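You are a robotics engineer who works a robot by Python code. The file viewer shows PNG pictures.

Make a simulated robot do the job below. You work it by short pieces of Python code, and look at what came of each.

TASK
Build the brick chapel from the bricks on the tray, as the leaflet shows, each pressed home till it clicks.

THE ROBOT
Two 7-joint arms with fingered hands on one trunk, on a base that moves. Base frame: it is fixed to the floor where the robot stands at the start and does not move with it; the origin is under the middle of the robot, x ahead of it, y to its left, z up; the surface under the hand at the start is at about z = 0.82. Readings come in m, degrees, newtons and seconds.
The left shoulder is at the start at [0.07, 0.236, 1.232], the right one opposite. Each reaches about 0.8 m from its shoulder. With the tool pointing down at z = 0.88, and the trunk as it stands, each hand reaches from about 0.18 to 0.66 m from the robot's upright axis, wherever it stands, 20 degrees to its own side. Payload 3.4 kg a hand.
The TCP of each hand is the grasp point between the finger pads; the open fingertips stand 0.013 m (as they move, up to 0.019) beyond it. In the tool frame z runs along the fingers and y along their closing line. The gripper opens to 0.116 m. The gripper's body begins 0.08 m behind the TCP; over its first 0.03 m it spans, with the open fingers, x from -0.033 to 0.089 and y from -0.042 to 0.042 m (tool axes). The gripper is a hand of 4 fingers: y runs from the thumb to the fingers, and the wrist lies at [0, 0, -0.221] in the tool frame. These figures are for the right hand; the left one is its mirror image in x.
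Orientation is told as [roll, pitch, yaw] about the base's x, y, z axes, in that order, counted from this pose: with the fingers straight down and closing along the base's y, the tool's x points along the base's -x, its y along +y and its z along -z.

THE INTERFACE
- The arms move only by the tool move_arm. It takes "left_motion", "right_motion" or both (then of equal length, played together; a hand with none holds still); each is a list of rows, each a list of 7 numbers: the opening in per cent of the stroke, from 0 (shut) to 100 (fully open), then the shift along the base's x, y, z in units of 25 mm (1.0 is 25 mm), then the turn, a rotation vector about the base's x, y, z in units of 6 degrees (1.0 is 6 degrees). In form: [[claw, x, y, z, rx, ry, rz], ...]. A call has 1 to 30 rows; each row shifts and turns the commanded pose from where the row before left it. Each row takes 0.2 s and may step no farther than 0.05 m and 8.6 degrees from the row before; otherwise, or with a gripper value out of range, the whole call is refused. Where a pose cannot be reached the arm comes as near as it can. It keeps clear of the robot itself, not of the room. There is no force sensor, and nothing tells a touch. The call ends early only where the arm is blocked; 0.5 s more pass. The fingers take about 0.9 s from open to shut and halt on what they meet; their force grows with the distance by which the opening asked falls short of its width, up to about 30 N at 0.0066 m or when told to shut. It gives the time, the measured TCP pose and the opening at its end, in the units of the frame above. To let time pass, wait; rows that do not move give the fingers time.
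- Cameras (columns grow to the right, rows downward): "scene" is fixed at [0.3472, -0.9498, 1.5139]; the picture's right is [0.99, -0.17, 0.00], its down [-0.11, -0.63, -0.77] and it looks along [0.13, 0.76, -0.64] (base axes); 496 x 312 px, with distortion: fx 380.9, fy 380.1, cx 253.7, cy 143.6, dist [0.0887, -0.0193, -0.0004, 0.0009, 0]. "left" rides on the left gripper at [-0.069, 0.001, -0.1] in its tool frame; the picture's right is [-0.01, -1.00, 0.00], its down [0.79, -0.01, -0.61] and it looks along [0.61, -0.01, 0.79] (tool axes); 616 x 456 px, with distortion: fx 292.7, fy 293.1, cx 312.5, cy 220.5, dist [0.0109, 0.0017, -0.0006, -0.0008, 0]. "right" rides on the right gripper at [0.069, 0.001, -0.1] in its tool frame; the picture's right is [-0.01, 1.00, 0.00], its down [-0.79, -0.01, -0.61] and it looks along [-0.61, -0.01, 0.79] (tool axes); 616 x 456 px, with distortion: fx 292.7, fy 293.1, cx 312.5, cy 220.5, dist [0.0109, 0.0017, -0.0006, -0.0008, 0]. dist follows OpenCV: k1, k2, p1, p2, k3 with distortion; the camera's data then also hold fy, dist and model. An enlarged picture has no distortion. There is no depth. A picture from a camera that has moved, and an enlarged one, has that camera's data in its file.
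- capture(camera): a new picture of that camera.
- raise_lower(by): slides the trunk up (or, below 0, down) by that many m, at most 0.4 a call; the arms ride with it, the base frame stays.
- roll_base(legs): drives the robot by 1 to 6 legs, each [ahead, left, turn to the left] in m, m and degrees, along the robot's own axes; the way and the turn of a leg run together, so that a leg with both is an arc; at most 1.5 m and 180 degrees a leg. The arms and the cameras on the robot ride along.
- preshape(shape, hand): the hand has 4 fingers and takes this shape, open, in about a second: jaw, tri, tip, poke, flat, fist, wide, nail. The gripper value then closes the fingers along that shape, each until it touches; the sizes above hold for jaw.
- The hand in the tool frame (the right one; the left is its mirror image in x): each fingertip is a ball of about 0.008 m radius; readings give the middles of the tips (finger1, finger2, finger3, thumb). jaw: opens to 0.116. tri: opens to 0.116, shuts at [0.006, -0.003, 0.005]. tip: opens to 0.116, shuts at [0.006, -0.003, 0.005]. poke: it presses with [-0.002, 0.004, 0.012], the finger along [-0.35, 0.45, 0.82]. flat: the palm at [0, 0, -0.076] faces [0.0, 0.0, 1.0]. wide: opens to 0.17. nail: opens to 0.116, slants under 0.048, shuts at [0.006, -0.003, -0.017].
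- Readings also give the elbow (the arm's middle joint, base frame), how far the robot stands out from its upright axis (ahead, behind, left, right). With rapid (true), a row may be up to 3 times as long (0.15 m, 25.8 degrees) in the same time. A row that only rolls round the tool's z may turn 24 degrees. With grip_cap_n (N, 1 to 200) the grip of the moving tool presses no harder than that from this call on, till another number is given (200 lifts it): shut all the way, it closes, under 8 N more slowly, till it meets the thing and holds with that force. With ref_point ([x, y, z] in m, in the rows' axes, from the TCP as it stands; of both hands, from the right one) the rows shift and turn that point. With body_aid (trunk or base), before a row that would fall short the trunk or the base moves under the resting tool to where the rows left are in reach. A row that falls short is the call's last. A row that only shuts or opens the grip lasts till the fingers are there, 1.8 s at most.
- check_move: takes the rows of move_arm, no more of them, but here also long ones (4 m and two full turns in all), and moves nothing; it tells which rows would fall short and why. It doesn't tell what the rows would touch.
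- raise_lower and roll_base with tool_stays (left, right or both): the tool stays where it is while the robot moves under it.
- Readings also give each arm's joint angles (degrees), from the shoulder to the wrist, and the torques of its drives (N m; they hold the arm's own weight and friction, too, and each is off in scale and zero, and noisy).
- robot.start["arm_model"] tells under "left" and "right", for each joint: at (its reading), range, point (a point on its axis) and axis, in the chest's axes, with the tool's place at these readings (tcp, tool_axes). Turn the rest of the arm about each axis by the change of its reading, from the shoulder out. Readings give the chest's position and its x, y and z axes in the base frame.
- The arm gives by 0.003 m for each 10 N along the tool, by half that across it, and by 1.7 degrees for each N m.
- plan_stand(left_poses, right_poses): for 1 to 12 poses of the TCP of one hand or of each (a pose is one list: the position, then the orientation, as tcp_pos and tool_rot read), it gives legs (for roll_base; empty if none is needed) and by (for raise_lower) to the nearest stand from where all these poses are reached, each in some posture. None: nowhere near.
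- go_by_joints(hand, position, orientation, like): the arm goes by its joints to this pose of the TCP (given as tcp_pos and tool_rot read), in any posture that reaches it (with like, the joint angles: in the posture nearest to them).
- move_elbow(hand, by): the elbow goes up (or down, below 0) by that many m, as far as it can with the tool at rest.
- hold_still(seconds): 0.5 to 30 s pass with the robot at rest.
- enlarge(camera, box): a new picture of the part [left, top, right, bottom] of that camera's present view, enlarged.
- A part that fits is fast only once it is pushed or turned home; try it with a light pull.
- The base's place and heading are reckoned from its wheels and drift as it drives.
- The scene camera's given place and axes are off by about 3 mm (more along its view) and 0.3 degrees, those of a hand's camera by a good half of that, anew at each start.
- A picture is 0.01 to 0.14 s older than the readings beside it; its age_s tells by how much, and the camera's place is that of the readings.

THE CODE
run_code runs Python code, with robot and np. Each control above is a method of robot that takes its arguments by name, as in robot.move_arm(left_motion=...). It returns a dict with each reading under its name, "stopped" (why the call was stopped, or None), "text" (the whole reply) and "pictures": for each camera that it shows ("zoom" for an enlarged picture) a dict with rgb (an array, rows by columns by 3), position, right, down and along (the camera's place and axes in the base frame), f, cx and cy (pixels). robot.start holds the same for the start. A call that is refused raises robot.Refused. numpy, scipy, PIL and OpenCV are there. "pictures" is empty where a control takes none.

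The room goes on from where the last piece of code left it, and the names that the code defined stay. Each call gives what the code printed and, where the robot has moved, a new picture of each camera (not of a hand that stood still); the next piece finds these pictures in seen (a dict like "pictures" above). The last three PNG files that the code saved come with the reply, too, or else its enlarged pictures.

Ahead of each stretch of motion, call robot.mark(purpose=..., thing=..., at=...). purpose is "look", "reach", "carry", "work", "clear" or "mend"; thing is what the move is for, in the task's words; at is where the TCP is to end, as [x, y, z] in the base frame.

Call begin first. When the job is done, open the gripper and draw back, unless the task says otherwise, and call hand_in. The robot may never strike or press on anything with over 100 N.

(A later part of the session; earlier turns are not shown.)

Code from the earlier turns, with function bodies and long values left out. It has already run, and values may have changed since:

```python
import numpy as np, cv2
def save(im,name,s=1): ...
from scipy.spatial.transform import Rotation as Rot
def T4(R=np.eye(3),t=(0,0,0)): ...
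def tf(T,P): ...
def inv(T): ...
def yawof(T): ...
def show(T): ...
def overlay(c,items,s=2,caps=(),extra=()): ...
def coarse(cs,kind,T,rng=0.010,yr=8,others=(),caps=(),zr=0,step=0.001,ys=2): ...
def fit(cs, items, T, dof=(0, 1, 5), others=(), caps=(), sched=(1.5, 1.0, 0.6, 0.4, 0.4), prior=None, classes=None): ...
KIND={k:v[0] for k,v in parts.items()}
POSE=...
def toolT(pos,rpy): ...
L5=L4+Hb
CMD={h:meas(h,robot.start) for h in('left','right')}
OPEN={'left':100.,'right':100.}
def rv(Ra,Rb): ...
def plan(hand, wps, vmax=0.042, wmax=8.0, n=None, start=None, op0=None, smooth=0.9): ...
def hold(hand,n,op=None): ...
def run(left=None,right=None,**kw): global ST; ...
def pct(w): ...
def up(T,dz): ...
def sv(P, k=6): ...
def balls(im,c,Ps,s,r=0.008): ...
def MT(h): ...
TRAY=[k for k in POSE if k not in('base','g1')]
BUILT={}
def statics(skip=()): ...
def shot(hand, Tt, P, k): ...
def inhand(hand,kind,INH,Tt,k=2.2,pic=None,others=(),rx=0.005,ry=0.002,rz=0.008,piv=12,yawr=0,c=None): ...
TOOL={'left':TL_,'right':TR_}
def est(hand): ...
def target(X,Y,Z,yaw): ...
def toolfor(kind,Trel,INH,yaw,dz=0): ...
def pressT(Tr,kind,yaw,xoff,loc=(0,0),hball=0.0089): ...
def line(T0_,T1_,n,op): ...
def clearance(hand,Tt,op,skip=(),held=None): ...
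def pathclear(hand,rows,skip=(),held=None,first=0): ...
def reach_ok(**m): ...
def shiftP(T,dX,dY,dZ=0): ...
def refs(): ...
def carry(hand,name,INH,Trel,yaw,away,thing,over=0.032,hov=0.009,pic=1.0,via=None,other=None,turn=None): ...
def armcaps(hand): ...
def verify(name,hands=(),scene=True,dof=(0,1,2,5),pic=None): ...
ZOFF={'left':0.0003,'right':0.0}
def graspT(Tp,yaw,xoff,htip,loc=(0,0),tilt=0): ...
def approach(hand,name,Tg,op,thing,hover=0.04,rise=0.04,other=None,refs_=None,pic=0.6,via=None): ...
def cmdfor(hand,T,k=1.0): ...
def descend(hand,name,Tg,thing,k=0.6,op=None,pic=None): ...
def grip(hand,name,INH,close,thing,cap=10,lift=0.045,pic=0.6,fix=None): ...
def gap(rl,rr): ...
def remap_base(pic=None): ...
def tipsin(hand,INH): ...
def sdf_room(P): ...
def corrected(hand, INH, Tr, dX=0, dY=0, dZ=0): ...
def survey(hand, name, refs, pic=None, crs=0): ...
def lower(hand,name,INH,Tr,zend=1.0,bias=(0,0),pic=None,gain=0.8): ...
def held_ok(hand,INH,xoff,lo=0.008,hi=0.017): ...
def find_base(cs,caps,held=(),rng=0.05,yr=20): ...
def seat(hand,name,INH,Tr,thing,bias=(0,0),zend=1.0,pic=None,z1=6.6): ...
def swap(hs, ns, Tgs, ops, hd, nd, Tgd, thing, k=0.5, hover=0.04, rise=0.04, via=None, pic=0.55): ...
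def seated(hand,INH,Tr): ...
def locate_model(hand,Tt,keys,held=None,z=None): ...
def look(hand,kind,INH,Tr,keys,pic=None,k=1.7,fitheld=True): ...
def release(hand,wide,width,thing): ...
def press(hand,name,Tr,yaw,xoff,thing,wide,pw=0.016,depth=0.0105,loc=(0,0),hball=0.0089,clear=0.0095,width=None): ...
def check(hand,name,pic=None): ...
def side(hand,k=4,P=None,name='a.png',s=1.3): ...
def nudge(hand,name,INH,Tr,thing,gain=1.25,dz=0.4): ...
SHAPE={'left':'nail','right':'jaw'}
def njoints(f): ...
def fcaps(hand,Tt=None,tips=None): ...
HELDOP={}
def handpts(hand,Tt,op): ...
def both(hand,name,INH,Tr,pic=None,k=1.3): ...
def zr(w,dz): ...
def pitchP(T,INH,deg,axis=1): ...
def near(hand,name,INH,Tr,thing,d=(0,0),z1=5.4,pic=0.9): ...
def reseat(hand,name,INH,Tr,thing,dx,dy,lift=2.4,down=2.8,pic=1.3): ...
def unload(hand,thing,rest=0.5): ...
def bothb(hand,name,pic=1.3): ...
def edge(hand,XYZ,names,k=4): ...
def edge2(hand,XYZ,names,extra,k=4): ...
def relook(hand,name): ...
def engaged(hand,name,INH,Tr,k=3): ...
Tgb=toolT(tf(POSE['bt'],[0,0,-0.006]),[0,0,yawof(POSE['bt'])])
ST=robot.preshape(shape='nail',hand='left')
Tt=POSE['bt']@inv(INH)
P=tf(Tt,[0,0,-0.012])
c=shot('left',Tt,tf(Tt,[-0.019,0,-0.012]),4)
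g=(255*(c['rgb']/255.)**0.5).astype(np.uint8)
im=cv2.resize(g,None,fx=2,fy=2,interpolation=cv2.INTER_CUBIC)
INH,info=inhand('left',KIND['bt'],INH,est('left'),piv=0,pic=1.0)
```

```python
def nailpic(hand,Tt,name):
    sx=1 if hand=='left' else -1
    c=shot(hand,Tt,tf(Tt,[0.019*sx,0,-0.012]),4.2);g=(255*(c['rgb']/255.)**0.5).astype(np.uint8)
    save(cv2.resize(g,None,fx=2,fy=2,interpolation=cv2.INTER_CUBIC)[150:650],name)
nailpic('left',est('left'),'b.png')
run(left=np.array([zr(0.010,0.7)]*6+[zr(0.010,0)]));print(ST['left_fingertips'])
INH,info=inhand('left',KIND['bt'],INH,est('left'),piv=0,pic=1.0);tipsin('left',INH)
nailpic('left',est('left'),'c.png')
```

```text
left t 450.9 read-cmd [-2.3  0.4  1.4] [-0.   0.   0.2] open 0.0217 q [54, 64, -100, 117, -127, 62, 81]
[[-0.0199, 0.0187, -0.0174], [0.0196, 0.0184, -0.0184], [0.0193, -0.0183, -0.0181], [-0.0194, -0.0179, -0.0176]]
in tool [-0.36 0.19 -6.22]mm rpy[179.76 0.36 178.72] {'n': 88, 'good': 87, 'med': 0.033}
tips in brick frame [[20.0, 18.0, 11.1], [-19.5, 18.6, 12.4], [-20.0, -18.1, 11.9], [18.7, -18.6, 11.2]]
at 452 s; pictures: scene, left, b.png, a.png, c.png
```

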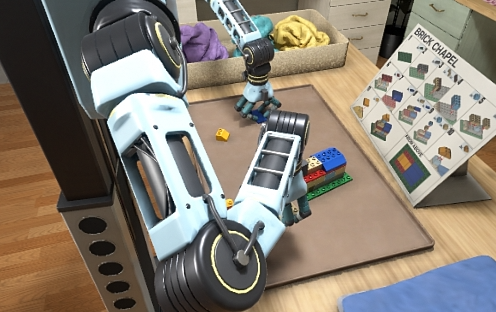

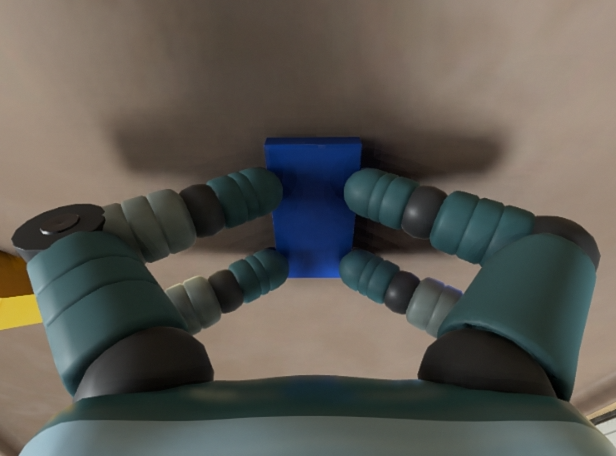

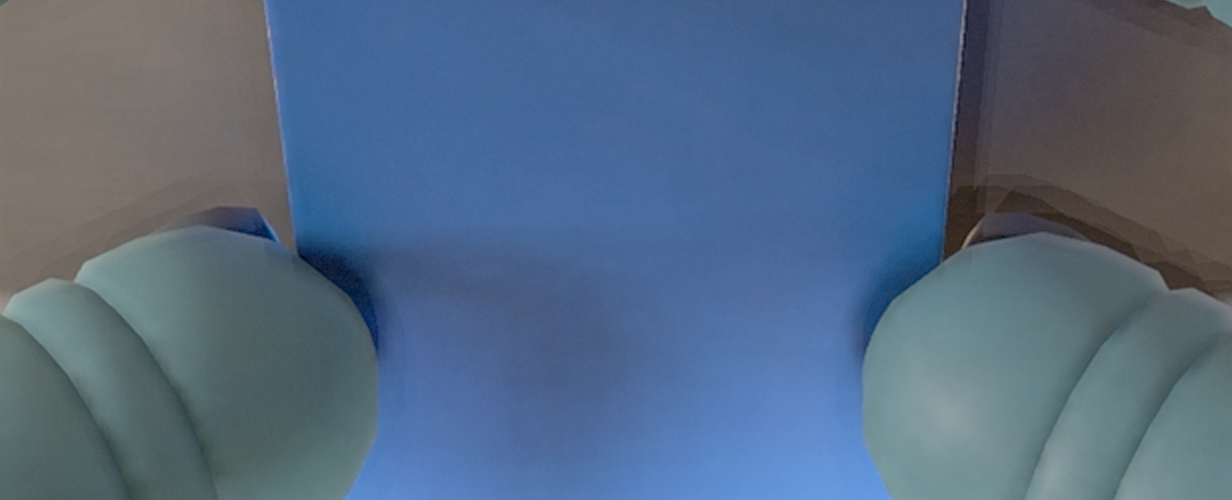

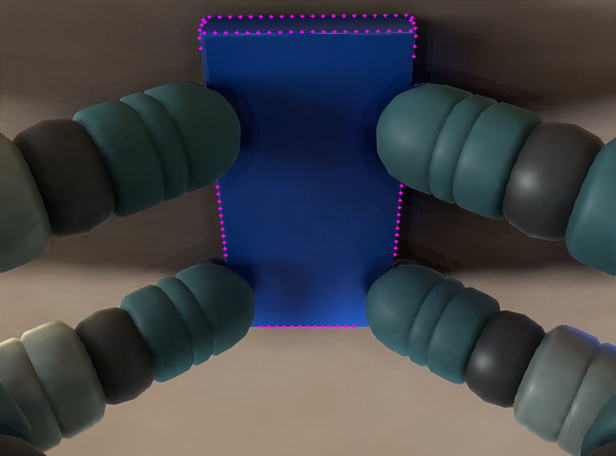

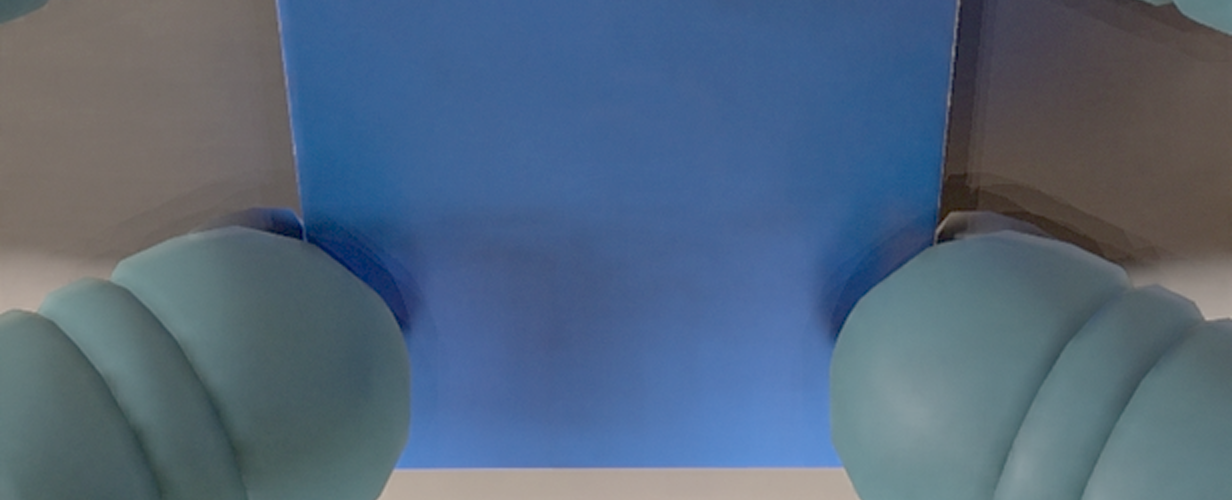

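```python
robot.mark(purpose='carry',thing='blue tile',at=up(CMD['left'],0.016)[:3,3].tolist())
run(left=np.array([zr(0.010,d) for d in(1,1,1.5,2.5,4,4,2)]));print(ST['left_fingertips'])
INH,info=inhand('left',KIND['bt'],INH,est('left'),piv=0,pic=1.0,rz=0.016);tipsin('left',INH)
```

```text
left t 453.6 read-cmd [ 0.3  2.6 -0.4] [-0.   0.   0.2] open 0.0213 q [55, 66, -98, 120, -125, 64, 81]
[[-0.0199, 0.0187, -0.0174], [0.0196, 0.0184, -0.0184], [0.0193, -0.0183, -0.0181], [-0.0194, -0.0179, -0.0176]]
in tool [0.31 0.34 -5.48]mm rpy[178.61 1.06 179.06] {'n': 87, 'good': 65, 'med': 0.037}
tips in brick frame [[20.7, 17.7, 12.0], [-18.7, 18.0, 13.7], [-19.1, -18.6, 12.5], [19.6, -18.8, 11.3]]
at 454 s; pictures: scene, left, a.png
```

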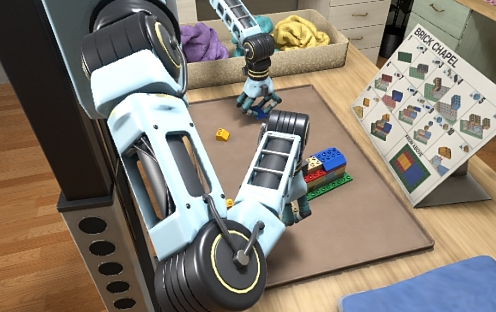

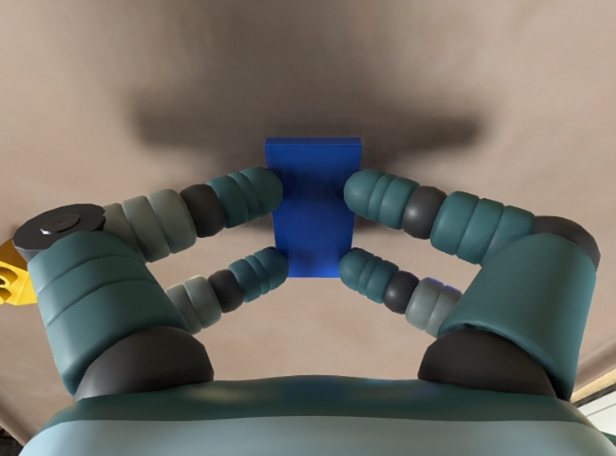

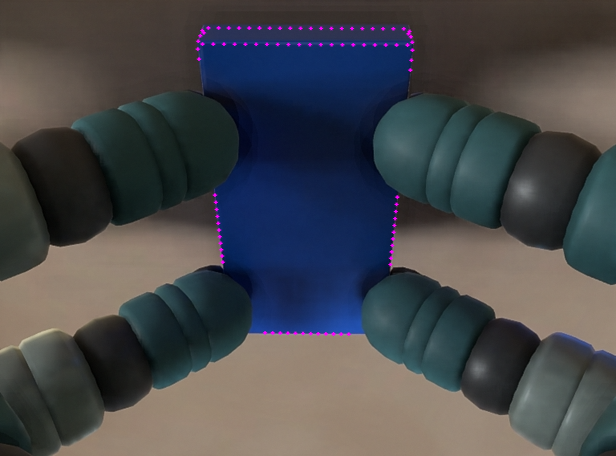

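```python
INH=T4(Rot.from_euler('xyz',[179.76,0.36,178.72],degrees=True).as_matrix(),np.array([-0.36,0.19,-6.1])/1000);print(show(INH))
TRAY.remove('bt');HELDOP['left']=24
kind=KIND['bt'];Th,Tr=toolfor(kind,target(32,0,L5,0),INH,21.4,0)
Ta=CMD['left'].copy();Ta[2,3]+=0.025
Tb=toolT(tf(POSE['base'],[0.032,0.09,L5+0.022]),[0,0,40])
rows=plan('left',[(Ta,None,0.4),(Tb,None,0.8),(shiftP(up(Th,0.016),4,14),None,0.6),(shiftP(up(Th,0.009),3,5),None,0.3)]);pc=pathclear('left',rows,held=(kind,INH));print(len(rows),pc,gap(rows,hold('right',1)))
assert pc[0]>2 and reach_ok(left=rows)
robot.mark(purpose='carry',thing='blue tile',at=Th[:3,3].tolist())
run(left=rows);print(ST['left_fingertips'])
INH,Tt=look('left',kind,INH,Tr,refs(),k=1.4)
T2=both('left','bt',INH,Tr,pic=1.6)
```

```text
[-0.36 0.19 -6.10]mm rpy[179.76 0.36 178.72]
19 (5.0, 's2', 18) 0.169
left t 460.7 read-cmd [1.4 3.  1. ] [ 0.  -0.4  0.2] open 0.0211 q [72, 8, -96, 77, -106, 78, 2]
[[-0.0186, 0.0167, -0.0177], [0.0196, 0.0184, -0.0184], [0.0193, -0.0183, -0.0181], [-0.0194, -0.0179, -0.0176]]
in tool [-0.33 0.32 -5.63]mm rpy[179.12 0.79 179.61] {'n': 88, 'good': 76, 'med': 0.039}
{'n': 1512, 'good': 1364, 'med': 0.094} true-cmd [2.3 2.5 1.3] [-0.1 -0.4  0.2] OFFSET [5.99 6.60 9.88]mm rpy[-0.84 -0.80 -0.67]
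[-0.16 -0.12 0.00]mm rpy[0.00 0.00 0.14] {'n': 831, 'good': 610, 'med': 0.151}
[0.05 0.18 -0.02]mm rpy[-0.09 -0.06 0.04] {'n': 998, 'good': 803, 'med': 0.123}
[6.18 6.25 9.88]mm rpy[-0.84 -0.81 -1.30] {'n': 54, 'good': 38, 'med': 0.114}
[5.96 6.41 9.83]mm rpy[-0.80 -0.70 -0.61] {'n': 86, 'good': 78, 'med': 0.038}
[5.96 6.38 9.84]mm rpy[-1.31 -0.59 -0.59] {'n': 140, 'good': 120, 'med': 0.05}
at 463 s; pictures: scene, left, a.png, b.png
```

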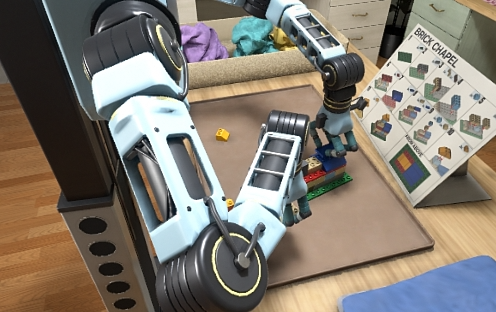

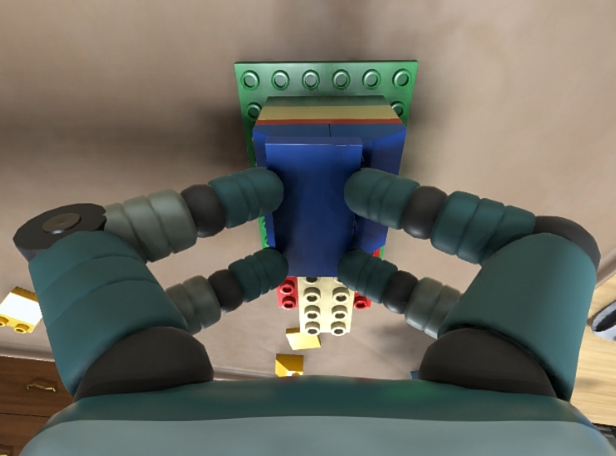

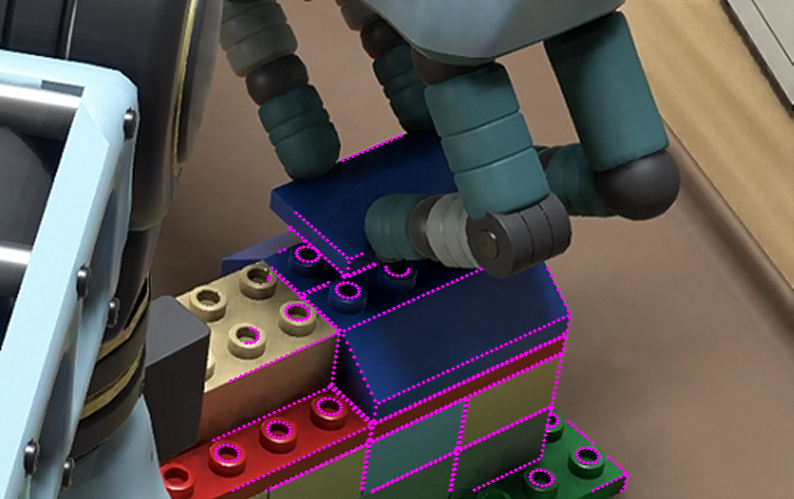

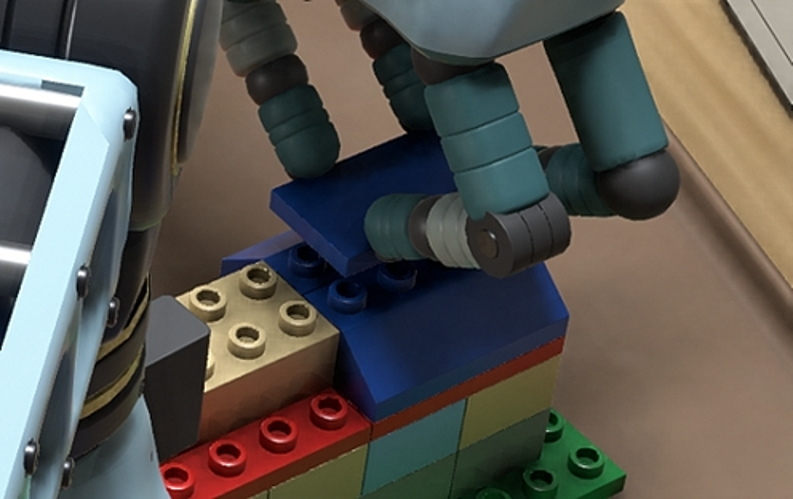

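```python
INH=near('left','bt',INH,Tr,'blue tile',(0.0,0.4),z1=5.4,pic=None)
T2=both('left','bt',INH,Tr,pic=1.4)
```

```text
left t 464.5 read-cmd [ 1.5  2.4 -0.4] [-0.3 -0.3  0.2] open 0.0211 q [71, 6, -97, 75, -106, 78, 2]
in tool [0.11 0.43 -4.99]mm rpy[179.11 0.28 179.65] {'n': 88, 'good': 81, 'med': 0.069}
{'n': 1495, 'good': 1269, 'med': 0.097} true-cmd [1.8 2.  1.1] [-0.2 -0.3  0. ] OFFSET [-1.13 0.29 4.56]mm rpy[-0.34 0.31 -0.22]
[-0.25 -0.18 0.00]mm rpy[0.00 0.00 0.12] {'n': 748, 'good': 579, 'med': 0.148}
[-0.16 -0.03 0.61]mm rpy[-0.05 0.01 0.00] {'n': 1022, 'good': 801, 'med': 0.123}
[-0.32 -0.09 4.56]mm rpy[-0.34 0.31 -0.40] {'n': 58, 'good': 38, 'med': 0.076}
[-0.84 0.29 3.97]mm rpy[-0.20 0.33 -0.37] {'n': 90, 'good': 86, 'med': 0.079}
[-0.61 0.12 4.41]mm rpy[-0.83 0.28 -0.14] {'n': 146, 'good': 114, 'med': 0.087}
at 467 s; pictures: scene, left, a.png, b.png
```

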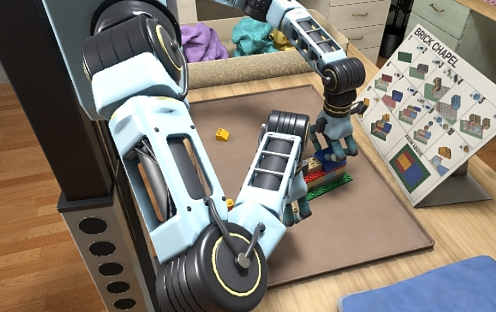

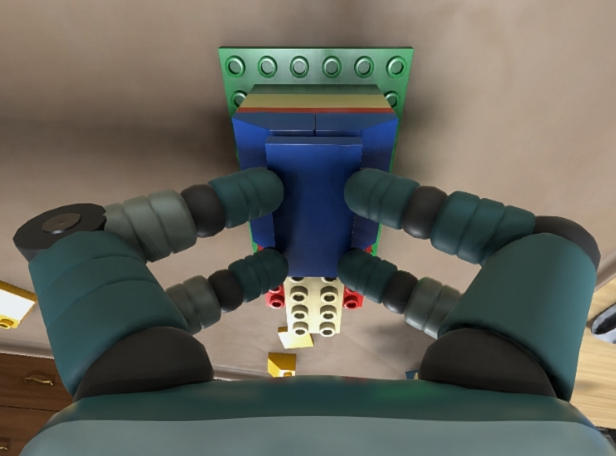

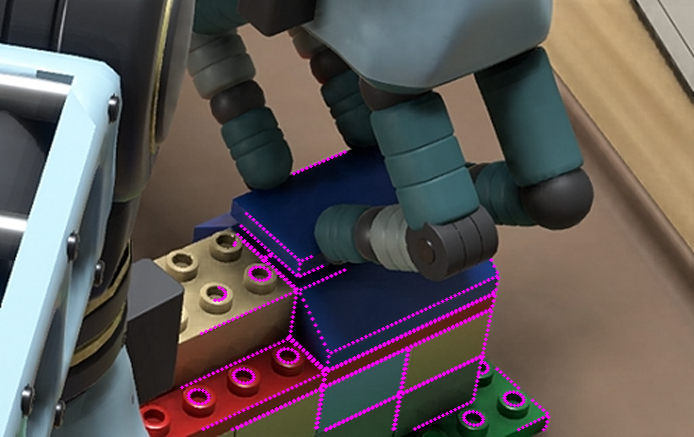

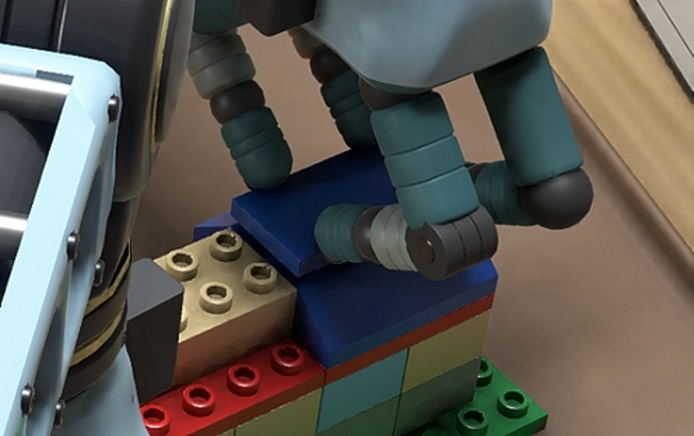

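```python
T1=shiftP(CMD['left'],0.1,0.2,-0.8);T2=up(T1,-0.0026)
run(left=np.vstack([line(CMD['left'],T1,1,OPEN['left']),line(T1,T2,2,OPEN['left'])]))
INH,Tt=look('left',kind,INH,Tr,refs(),k=1.4)
T2=both('left','bt',INH,Tr,pic=1.4)
```

```text
left t 470.4 read-cmd [-1.5  0.5  3.6] [-0.3 -0.6  0.1] open 0.0092 q [71, 6, -97, 75, -106, 78, 3]
in tool [2.12 -0.75 -16.14]mm rpy[177.76 6.57 177.54] {'n': 69, 'good': 30, 'med': 0.121}
{'n': 1623, 'good': 782, 'med': 0.107} true-cmd [0.4 0.8 7.1] [-0.4 -0.9  0.1] OFFSET [-4.77 -1.31 18.21]mm rpy[-2.04 -6.50 1.89]
Traceback (most recent call last):
  File "code186", line 3, in <module>
    INH,Tt=look('left',kind,INH,Tr,refs(),k=1.4)
           ~~~~^^^^^^^^^^^^^^^^^^^^^^^^^^^^^^^^^
  File "code86", line 30, in look
    assert QUAL[hand]>0.5,'poor fit'
           ^^^^^^^^^^^^^^
AssertionError: poor fit
at 474 s; pictures: scene, left, a.png
```

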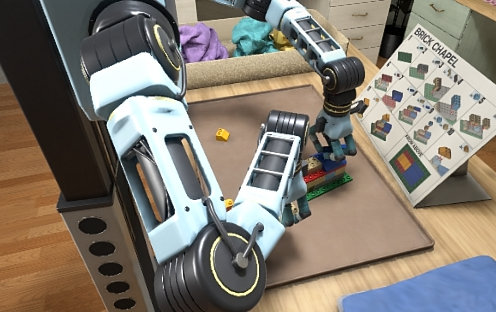

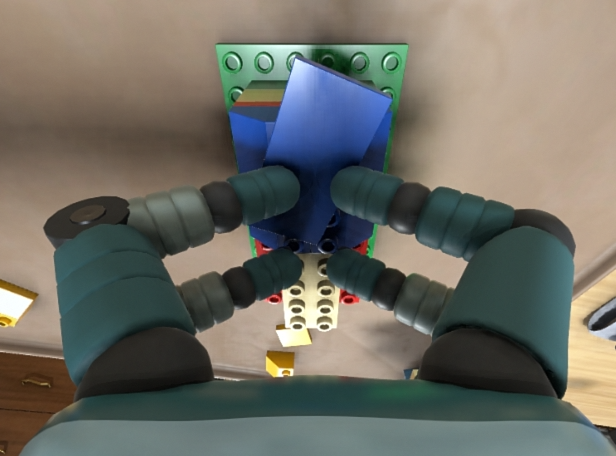

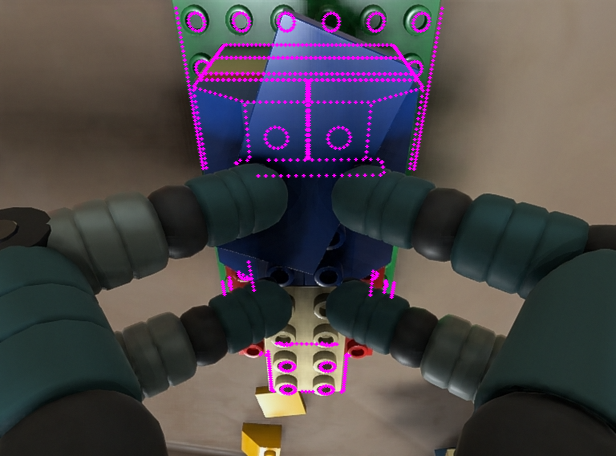

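```python
print(ST['left_fingertips'])
Tt=est('left');Tg_=POSE['base']@target(55,-3,L5+0.0038,-17)
def findtile(name,T0_,hand='left',rng=0.014,yr=14,pic=1.6,sk=()):
    global TOOL
    kind=KIND[name];Tt=est(hand)
    Tt,info=locate_model(hand,Tt,refs(),(kind,inv(Tt)@T0_));TOOL[hand]=Tt;print(info,'true-cmd',np.round((Tt[:3,3]-CMD[hand][:3,3])*1000,1))
    caps=fcaps(hand,Tt);c=shot(hand,Tt,T0_[:3,3],1.5);its=statics([name]+TRAY)
    T=coarse([c],kind,T0_,rng,yr,its,caps);T[2,3]=T0_[2,3]
    T,i=fit([c],[(kind,np.eye(4))],T,dof=(0,1,5),others=its,caps=caps);print(show(inv(POSE['base'])@T),i)
    c2=sv(T[:3,3],6)
    T2,i=fit([c,c2],[(kind,np.eye(4))],T,dof=range(6),others=its,caps=caps,sched=(1.2,0.7,0.4,0.4));print(show(inv(POSE['base'])@T2),i)
    if pic: save(overlay(c,[(kind,T)],pic,caps,its),'a.png');save(overlay(c2,[(kind,T2)],pic,caps,its),'b.png')
    return T,T2
Tb1,Tb2=findtile('bt',Tg_)
```

```text
[[-0.0194, 0.0111, -0.0199], [0.019, 0.0128, -0.0185], [0.0197, -0.0117, -0.0181], [-0.0195, -0.0099, -0.02]]
{'n': 1095, 'good': 792, 'med': 0.105} true-cmd [1.1 0.  6.4]
[49.68 0.08 74.20]mm rpy[0.00 0.00 -21.14] {'n': 129, 'good': 96, 'med': 0.111}
[49.37 0.46 73.63]mm rpy[2.89 1.88 -20.94] {'n': 151, 'good': 91, 'med': 0.114}
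at 480 s; pictures: a.png, b.png
```

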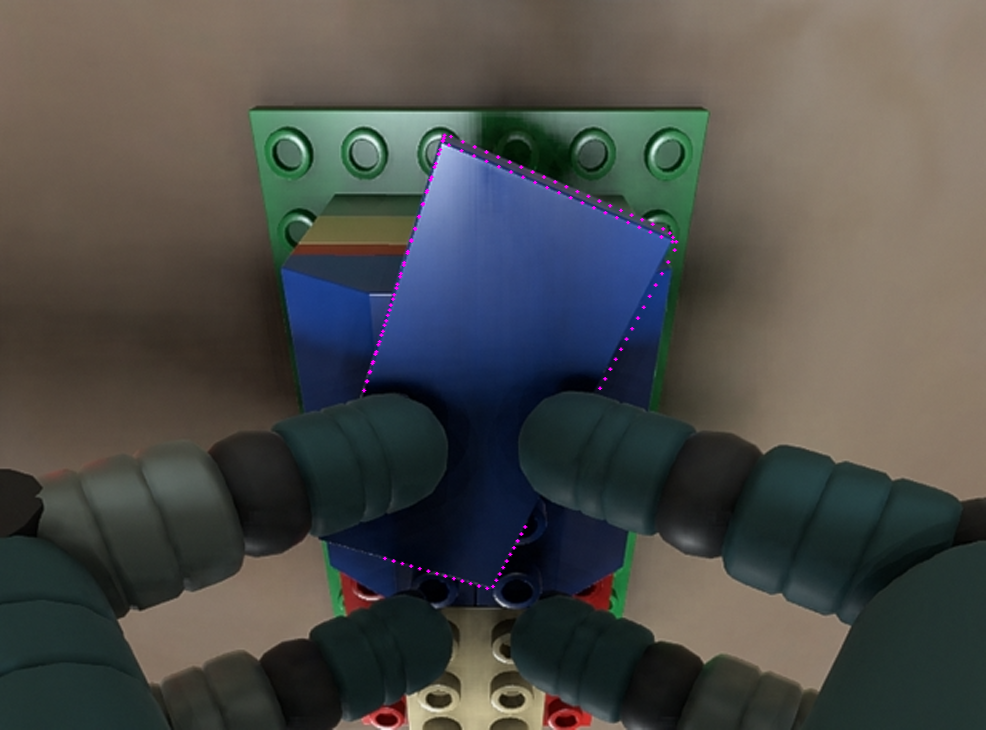

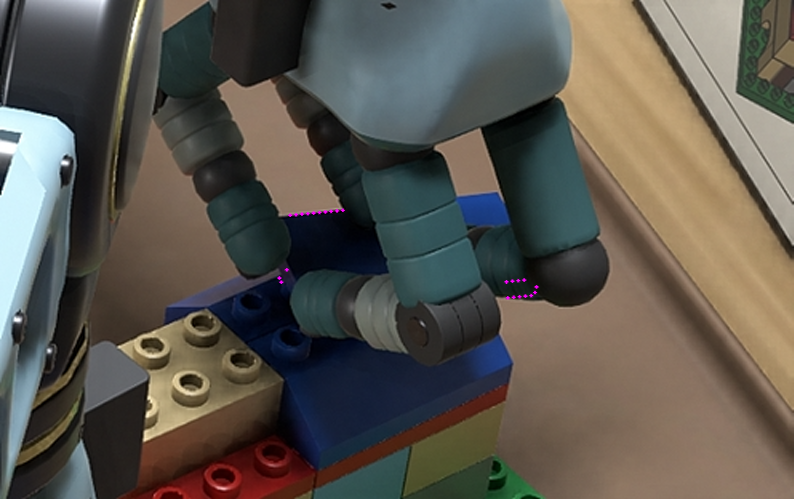

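```python
HELDOP['left']=0
T0=CMD['left'];Tgr=graspT(POSE['base']@target(49.0,0,L5+0.0038,0),yawof(POSE['base']),0,0.0036)
robot.mark(purpose='mend',thing='blue tile',at=Tgr[:3,3].tolist())
T1=up(T0,0.012);T2=up(Tgr,0.024)
print((T0[2,3]-Tgr[2,3])*1000)
run(left=plan('left',[(T1,None,0.25),(up(T0,0.022),None,0.4),(T2,None,0.4)]));print(ST['left_fingertips'])
ST=robot.preshape(shape='jaw',hand='left');SHAPE['left']='jaw';OPEN['left']=100.
Tb1,Tb2=findtile('bt',Tb1,rng=0.005,yr=6)
```

```text
-17.374888293905656
left t 481.4 read-cmd [ 1.   2.6 -0.2] [ 0.4 -0.2  0.2] open 0.01 q [75, 8, -94, 77, -104, 81, 2]
[[-0.0178, 0.013, -0.0175], [0.0186, 0.0138, -0.0177], [0.0185, -0.013, -0.0175], [-0.0191, -0.012, -0.0167]]
{'n': 2827, 'good': 2433, 'med': 0.095} true-cmd [ 1.1  1.9 -0.2]
[49.74 0.24 74.20]mm rpy[0.00 0.00 -20.06] {'n': 190, 'good': 125, 'med': 0.158}
[49.98 0.20 74.41]mm rpy[0.14 0.04 -20.07] {'n': 343, 'good': 247, 'med': 0.107}
at 485 s; pictures: scene, left, a.png, b.png
```

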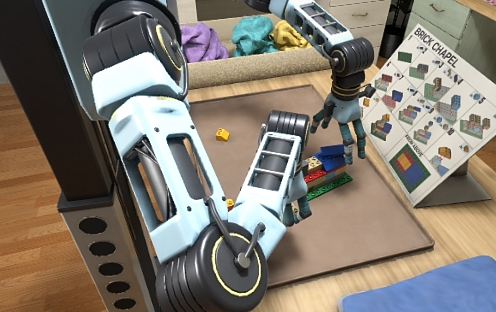

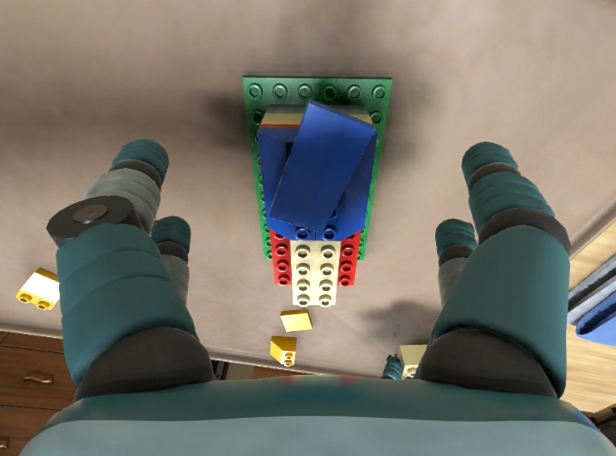

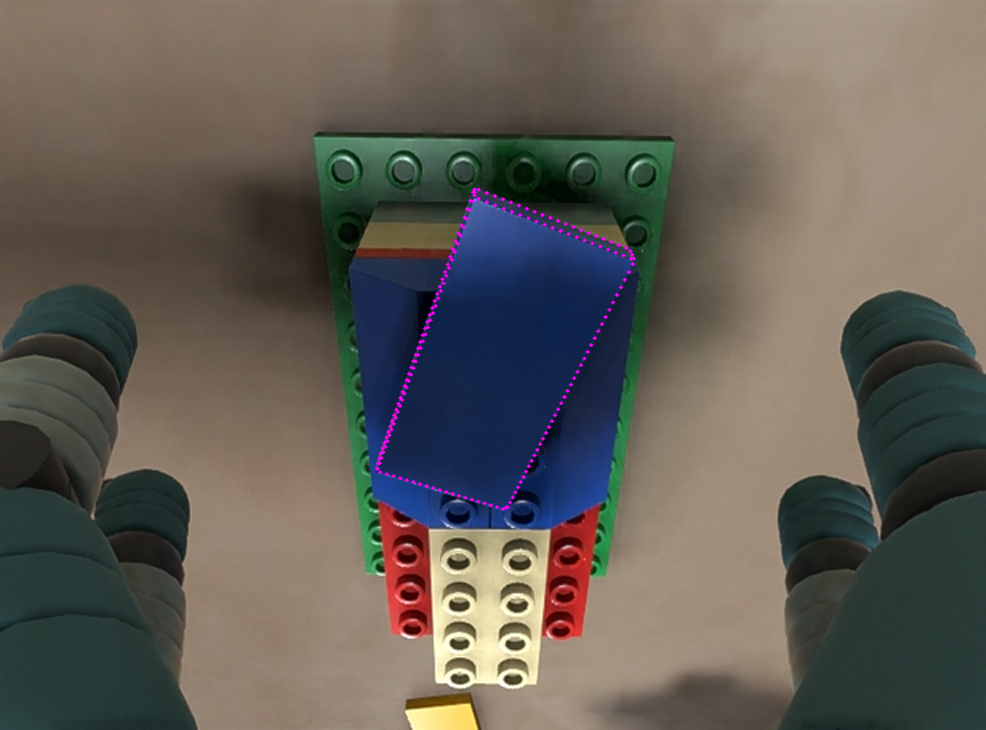

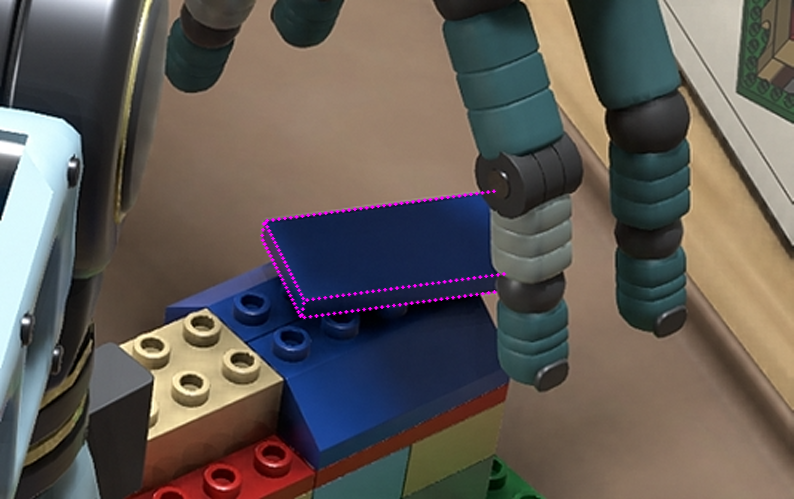

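```python
Tgr=graspT(POSE['base']@target(49.5,0,L5+0.004,0),yawof(POSE['base']),0,0.0028)
Tc=cmdfor('left',Tgr,1.0);POSE['bt']=Tb2;TRAY.append('bt')
rl=plan('left',[(up(Tc,0.018),pct(0.056),0.5),(Tc,None,0.25)]);print(len(rl),pathclear('left',rl),clearance('left',Tgr,pct(0.027),['bt']));TRAY.remove('bt')
run(left=rl,grip_cap_n=8);print(ST['left_fingertips'])
Tt,info=locate_model('left',est('left'),refs(),(kind,inv(est('left'))@Tb2));TOOL['left']=Tt;print(info,np.round(tf(inv(Tb2),tf(Tt,np.array(ST['left_fingertips'])))*1000,1),np.round((Tt[:3,3]-Tgr[:3,3])*1000,1))
save(sv(Tb2[:3,3],6)['rgb'],'a.png',1.6)
```

```text
6 (1.3, 'bt', 4) ((np.float64(1.1), 's2'), np.float64(69.2))
left t 489.8 read-cmd [-0.5  2.   1.2] [ 0.3 -0.3  0.1] open 0.0516 q [73, 7, -96, 75, -105, 78, 1]
[[-0.0192, 0.0328, 0.0041], [0.019, 0.0349, 0.0051], [0.0188, -0.0327, 0.0056], [-0.0187, -0.0344, 0.0047]]
{'n': 1795, 'good': 1586, 'med': 0.092} [[  5.5  37.4   4.6]
 [-31.1  26.2   3.3]
 [ -7.6 -37.2   2.9]
 [ 28.2 -25.9   4. ]] [-0.9  0.3  0.8]
at 492 s; pictures: scene, left, a.png
```

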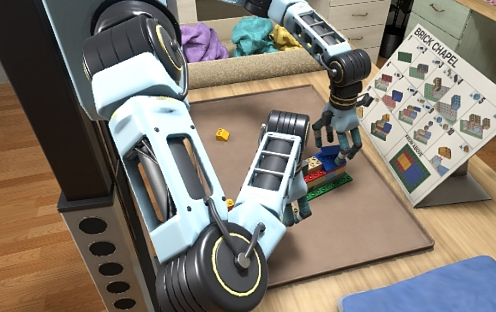

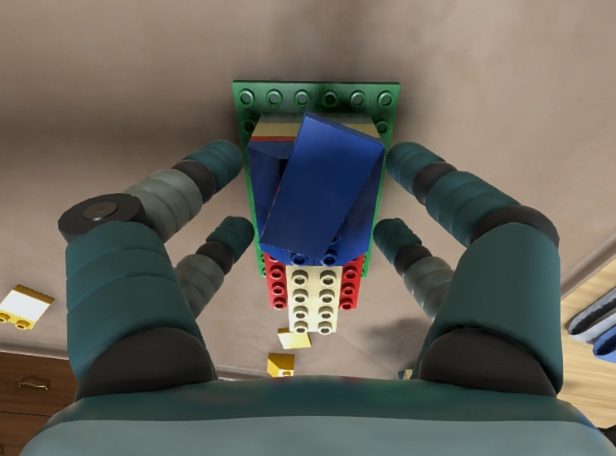

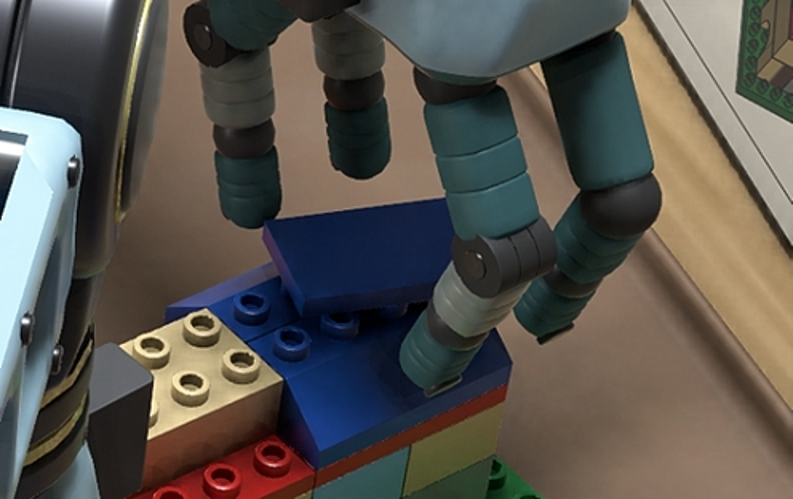

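```python
run(left=np.array([zr(0.046,-0.7),zr(0.040,0),zr(0.034,0),zr(0.028,0),zr(0.012,0)]),grip_cap_n=8);print(ST['left_fingertips'])
Tb1,Tb2=findtile('bt',POSE['base']@target(49.5,0,L5+0.004,0),rng=0.005,yr=16,pic=1.3)
print(np.round(tf(inv(Tb2),tf(TOOL['left'],np.array(ST['left_fingertips'])))*1000,1))
```

```text
left t 496.7 read-cmd [-0.6  2.1  1.8] [ 0.3 -0.3  0.1] open 0.0317 q [73, 7, -96, 75, -105, 78, 1]
[[-0.0195, 0.0204, 0.0037], [0.0188, 0.0213, 0.004], [0.0194, -0.0222, 0.0045], [-0.0187, -0.0232, 0.0042]]
{'n': 1118, 'good': 963, 'med': 0.08} true-cmd [0.2 2.2 1.2]
[51.01 -0.33 74.40]mm rpy[0.00 0.00 -0.64] {'n': 97, 'good': 57, 'med': 0.139}
[51.05 -0.26 74.77]mm rpy[0.45 0.40 -0.77] {'n': 164, 'good': 109, 'med': 0.155}
[[ 16.8  21.5   4.6]
 [-21.5  21.8   3.8]
 [-21.4 -21.7   3.5]
 [ 16.7 -22.1   4.3]]
at 500 s; pictures: scene, left, a.png, b.png
```

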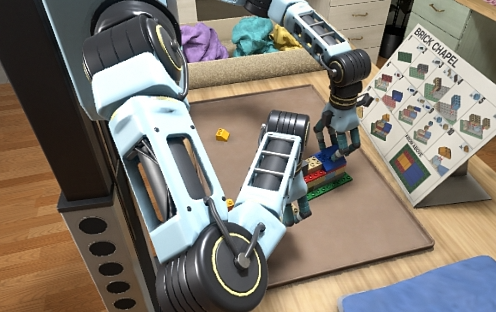

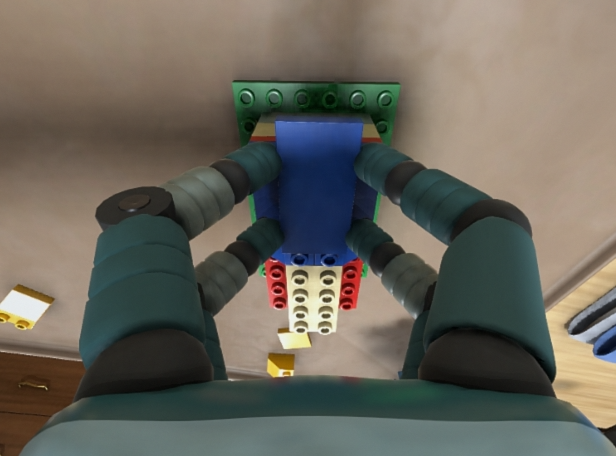

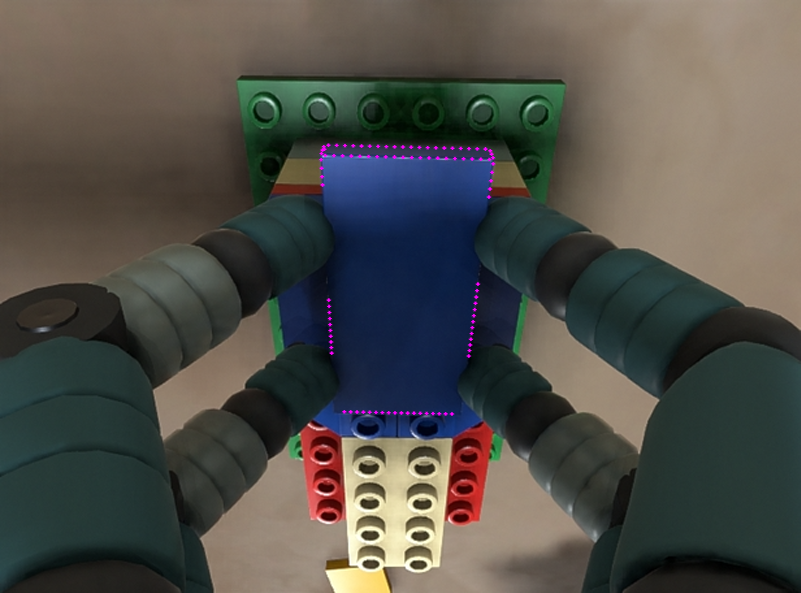

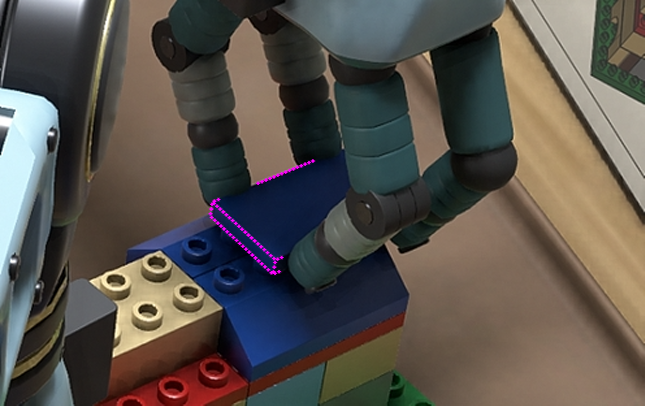

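```python
INH=inv(TOOL['left'])@Tb2;Tr=target(32,0,L5,0)
robot.mark(purpose='carry',thing='blue tile',at=((POSE['base']@Tr)@inv(INH))[:3,3].tolist())
T0=CMD['left'];T1=up(T0,0.003);T2=corrected('left',INH,Tr,0.6,0.2,6.2)
run(left=np.vstack([line(T0,T1,1,OPEN['left']),line(T1,T2,3,OPEN['left'])]))
INH,Tt=look('left',kind,INH,Tr,refs(),k=1.4)
T2=both('left','bt',INH,Tr,pic=1.4)
```

```text
left t 501.0 read-cmd [-0.2  1.8  0.6] [-0.1 -0.2  0.3] open 0.0317 q [72, 8, -96, 80, -107, 78, 7]
in tool [-2.41 -0.88 7.94]mm rpy[179.84 -0.58 -179.21] {'n': 98, 'good': 94, 'med': 0.067}
{'n': 1496, 'good': 1188, 'med': 0.118} true-cmd [0.5 2.  0.4] [-0.  -0.3  0.1] OFFSET [0.89 -0.18 5.60]mm rpy[-0.60 -0.44 0.07]
[-0.22 -0.26 0.00]mm rpy[0.00 0.00 0.11] {'n': 741, 'good': 584, 'med': 0.142}
[-0.25 -0.03 -0.15]mm rpy[-0.11 -0.06 -0.02] {'n': 994, 'good': 753, 'med': 0.127}
[1.99 -0.24 5.61]mm rpy[-0.59 -0.45 -0.57] {'n': 53, 'good': 36, 'med': 0.093}
[1.05 -0.25 5.43]mm rpy[-0.43 -0.19 0.05] {'n': 98, 'good': 88, 'med': 0.068}
[1.24 -0.27 5.79]mm rpy[-1.06 -0.39 0.13] {'n': 151, 'good': 122, 'med': 0.07}
at 504 s; pictures: scene, left, a.png, b.png
```

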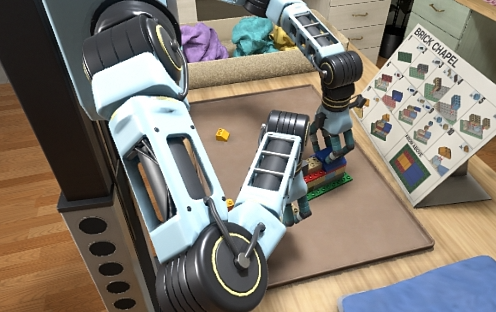

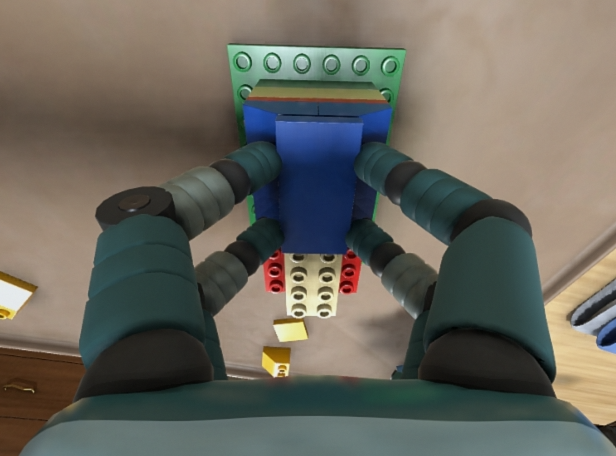

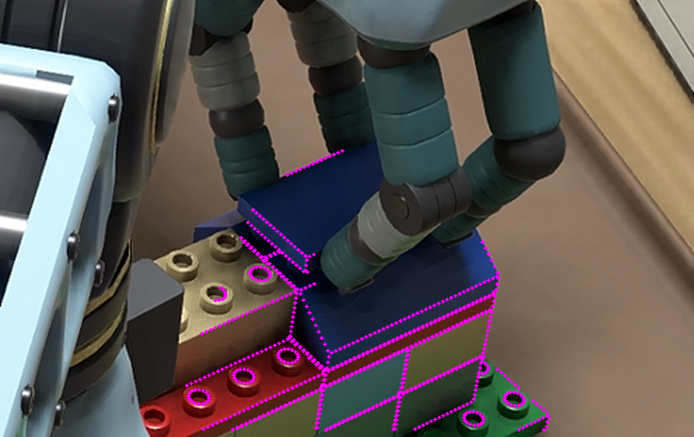

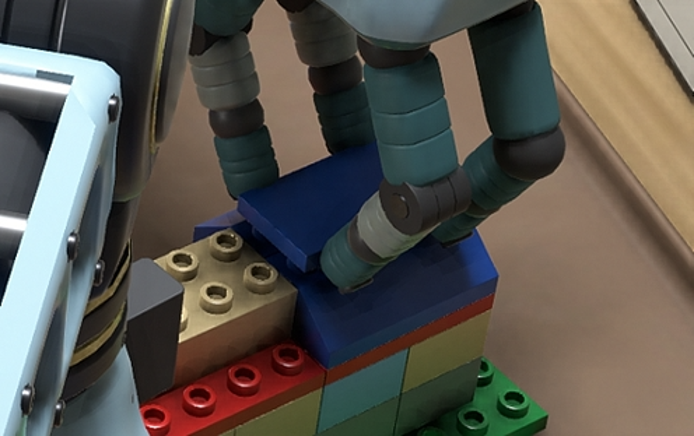

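```python
T1=shiftP(CMD['left'],-1.4,0.35,-1.2);T2=shiftP(T1,-0.1,0,-2.3)
run(left=np.vstack([line(CMD['left'],T1,1,OPEN['left']),line(T1,T2,2,OPEN['left'])]))
INH,Tt=look('left',kind,INH,Tr,refs(),k=1.4)
T2=both('left','bt',INH,Tr,pic=1.4)
```

```text
left t 506.7 read-cmd [0.6 1.1 1.5] [-0.  -0.1  0.3] open 0.0319 q [72, 8, -96, 80, -107, 78, 7]
in tool [-2.90 -1.17 7.00]mm rpy[-179.46 0.15 -179.06] {'n': 97, 'good': 93, 'med': 0.061}
{'n': 1489, 'good': 1256, 'med': 0.088} true-cmd [0.8 2.2 1.5] [-0.  -0.2  0.2] OFFSET [0.24 -0.01 4.13]mm rpy[0.11 -1.11 0.05]
[-0.60 -0.40 0.00]mm rpy[0.00 0.00 0.06] {'n': 734, 'good': 563, 'med': 0.15}
[-0.03 0.13 -0.03]mm rpy[-0.07 -0.00 0.01] {'n': 999, 'good': 747, 'med': 0.127}
[0.40 -0.81 4.13]mm rpy[0.13 -1.11 -0.79] {'n': 54, 'good': 33, 'med': 0.154}
[0.04 -0.11 3.56]mm rpy[-0.18 -0.65 0.07] {'n': 96, 'good': 89, 'med': 0.073}
[0.09 -0.17 3.63]mm rpy[-0.74 -0.69 0.24] {'n': 148, 'good': 121, 'med': 0.079}
at 510 s; pictures: scene, a.png, b.png
```

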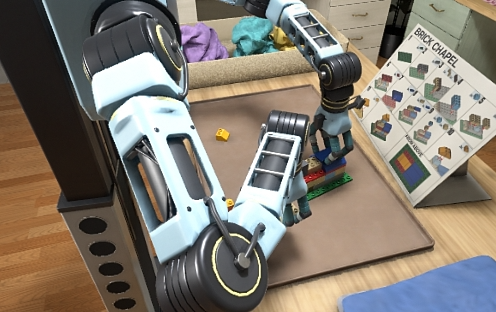

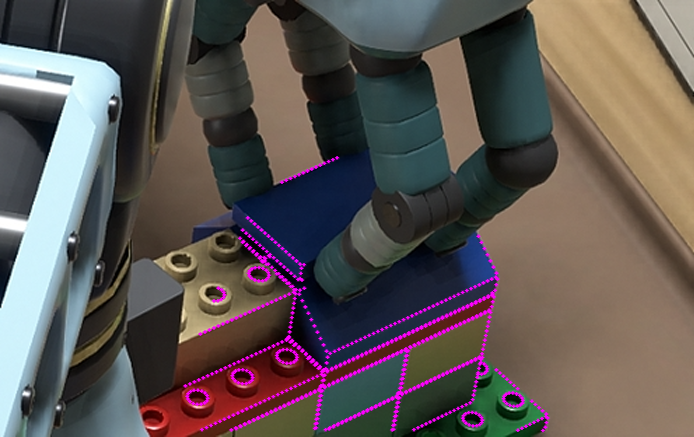

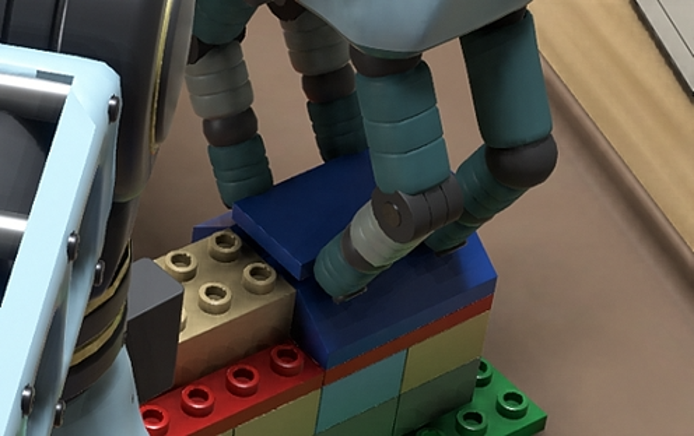

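```python
robot.mark(purpose='clear',thing='blue tile',at=TOOL['left'][:3,3].tolist())
run(left=hold('left',1,pct(0.042)),grip_cap_n=10);f=np.abs(np.array(ST['left_fingertips'])[:,1]);print(f);assert f.min()>0.025
def press2(hand,name,Tr,yaw,xoff,thing,pw=0.004,depth=0.0115,loc=(0,0),hball=0.0089,clear=0.0078):
    wide=OPEN[hand];Tw=pressT(Tr,KIND[name],yaw,xoff,loc,hball);Tp_=cmdfor(hand,Tw);Tp_[2,3]=Tw[2,3]-ZOFF[hand]
    Tup=up(Tp_,clear);n=max(2,int(np.ceil(np.degrees(np.linalg.norm(rv(CMD[hand][:3,:3],Tup[:3,:3])))/8.2)))
    rows=np.vstack([line(CMD[hand],Tup,n,wide),hold(hand,1,pct(pw)),line(Tup,up(Tp_,-depth),5,pct(pw))])
    robot.mark(purpose='work',thing=thing,at=Tw[:3,3].tolist())
    run(**{hand:rows});print(ST[hand+'_fingertips']);BUILT[name]=Tr
press2('left','bt',Tr,21.4,0,'blue tile')
relook('left','bt');T=bothb('left','bt',1.4)
edge('left',[0.064,0,L5],['bt','s1','s2','r1'],3.5)
```

```text
left t 511.0 read-cmd [-0.3  2.6  0.5] [-0.  -0.1  0.3] open 0.0419 q [72, 8, -97, 80, -107, 78, 7]
[0.0288 0.0294 0.0282 0.0283]
left t 515.1 read-cmd [-1.2  2.9 10.4] [-0.1 -0.1  0.1] open 0.0045 q [73, 7, -96, 78, -106, 79, 4]
[[-0.0187, 0.0089, 0.0041], [0.019, 0.0093, 0.004], [0.0187, -0.0089, 0.0038], [-0.0195, -0.0088, 0.0035]]
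{'n': 1336, 'good': 1091, 'med': 0.103} true-cmd [ 0.8  2.7 11. ]
[-0.62 -0.50 0.00]mm rpy[0.00 0.00 0.05] {'n': 767, 'good': 564, 'med': 0.158}
[0.08 -0.12 -0.25]mm rpy[-0.12 0.10 -0.09] {'n': 888, 'good': 631, 'med': 0.132}
[0.19 -0.54 0.70]mm rpy[0.00 0.00 -0.08] {'n': 125, 'good': 88, 'med': 0.078}
[-0.66 0.90 2.65]mm rpy[5.29 5.95 -1.14] {'n': 52, 'good': 39, 'med': 0.077}
[-0.09 -0.30 0.44]mm rpy[0.11 0.86 0.50] {'n': 181, 'good': 130, 'med': 0.075}
at 520 s; pictures: scene, left, b.png, a.png
```

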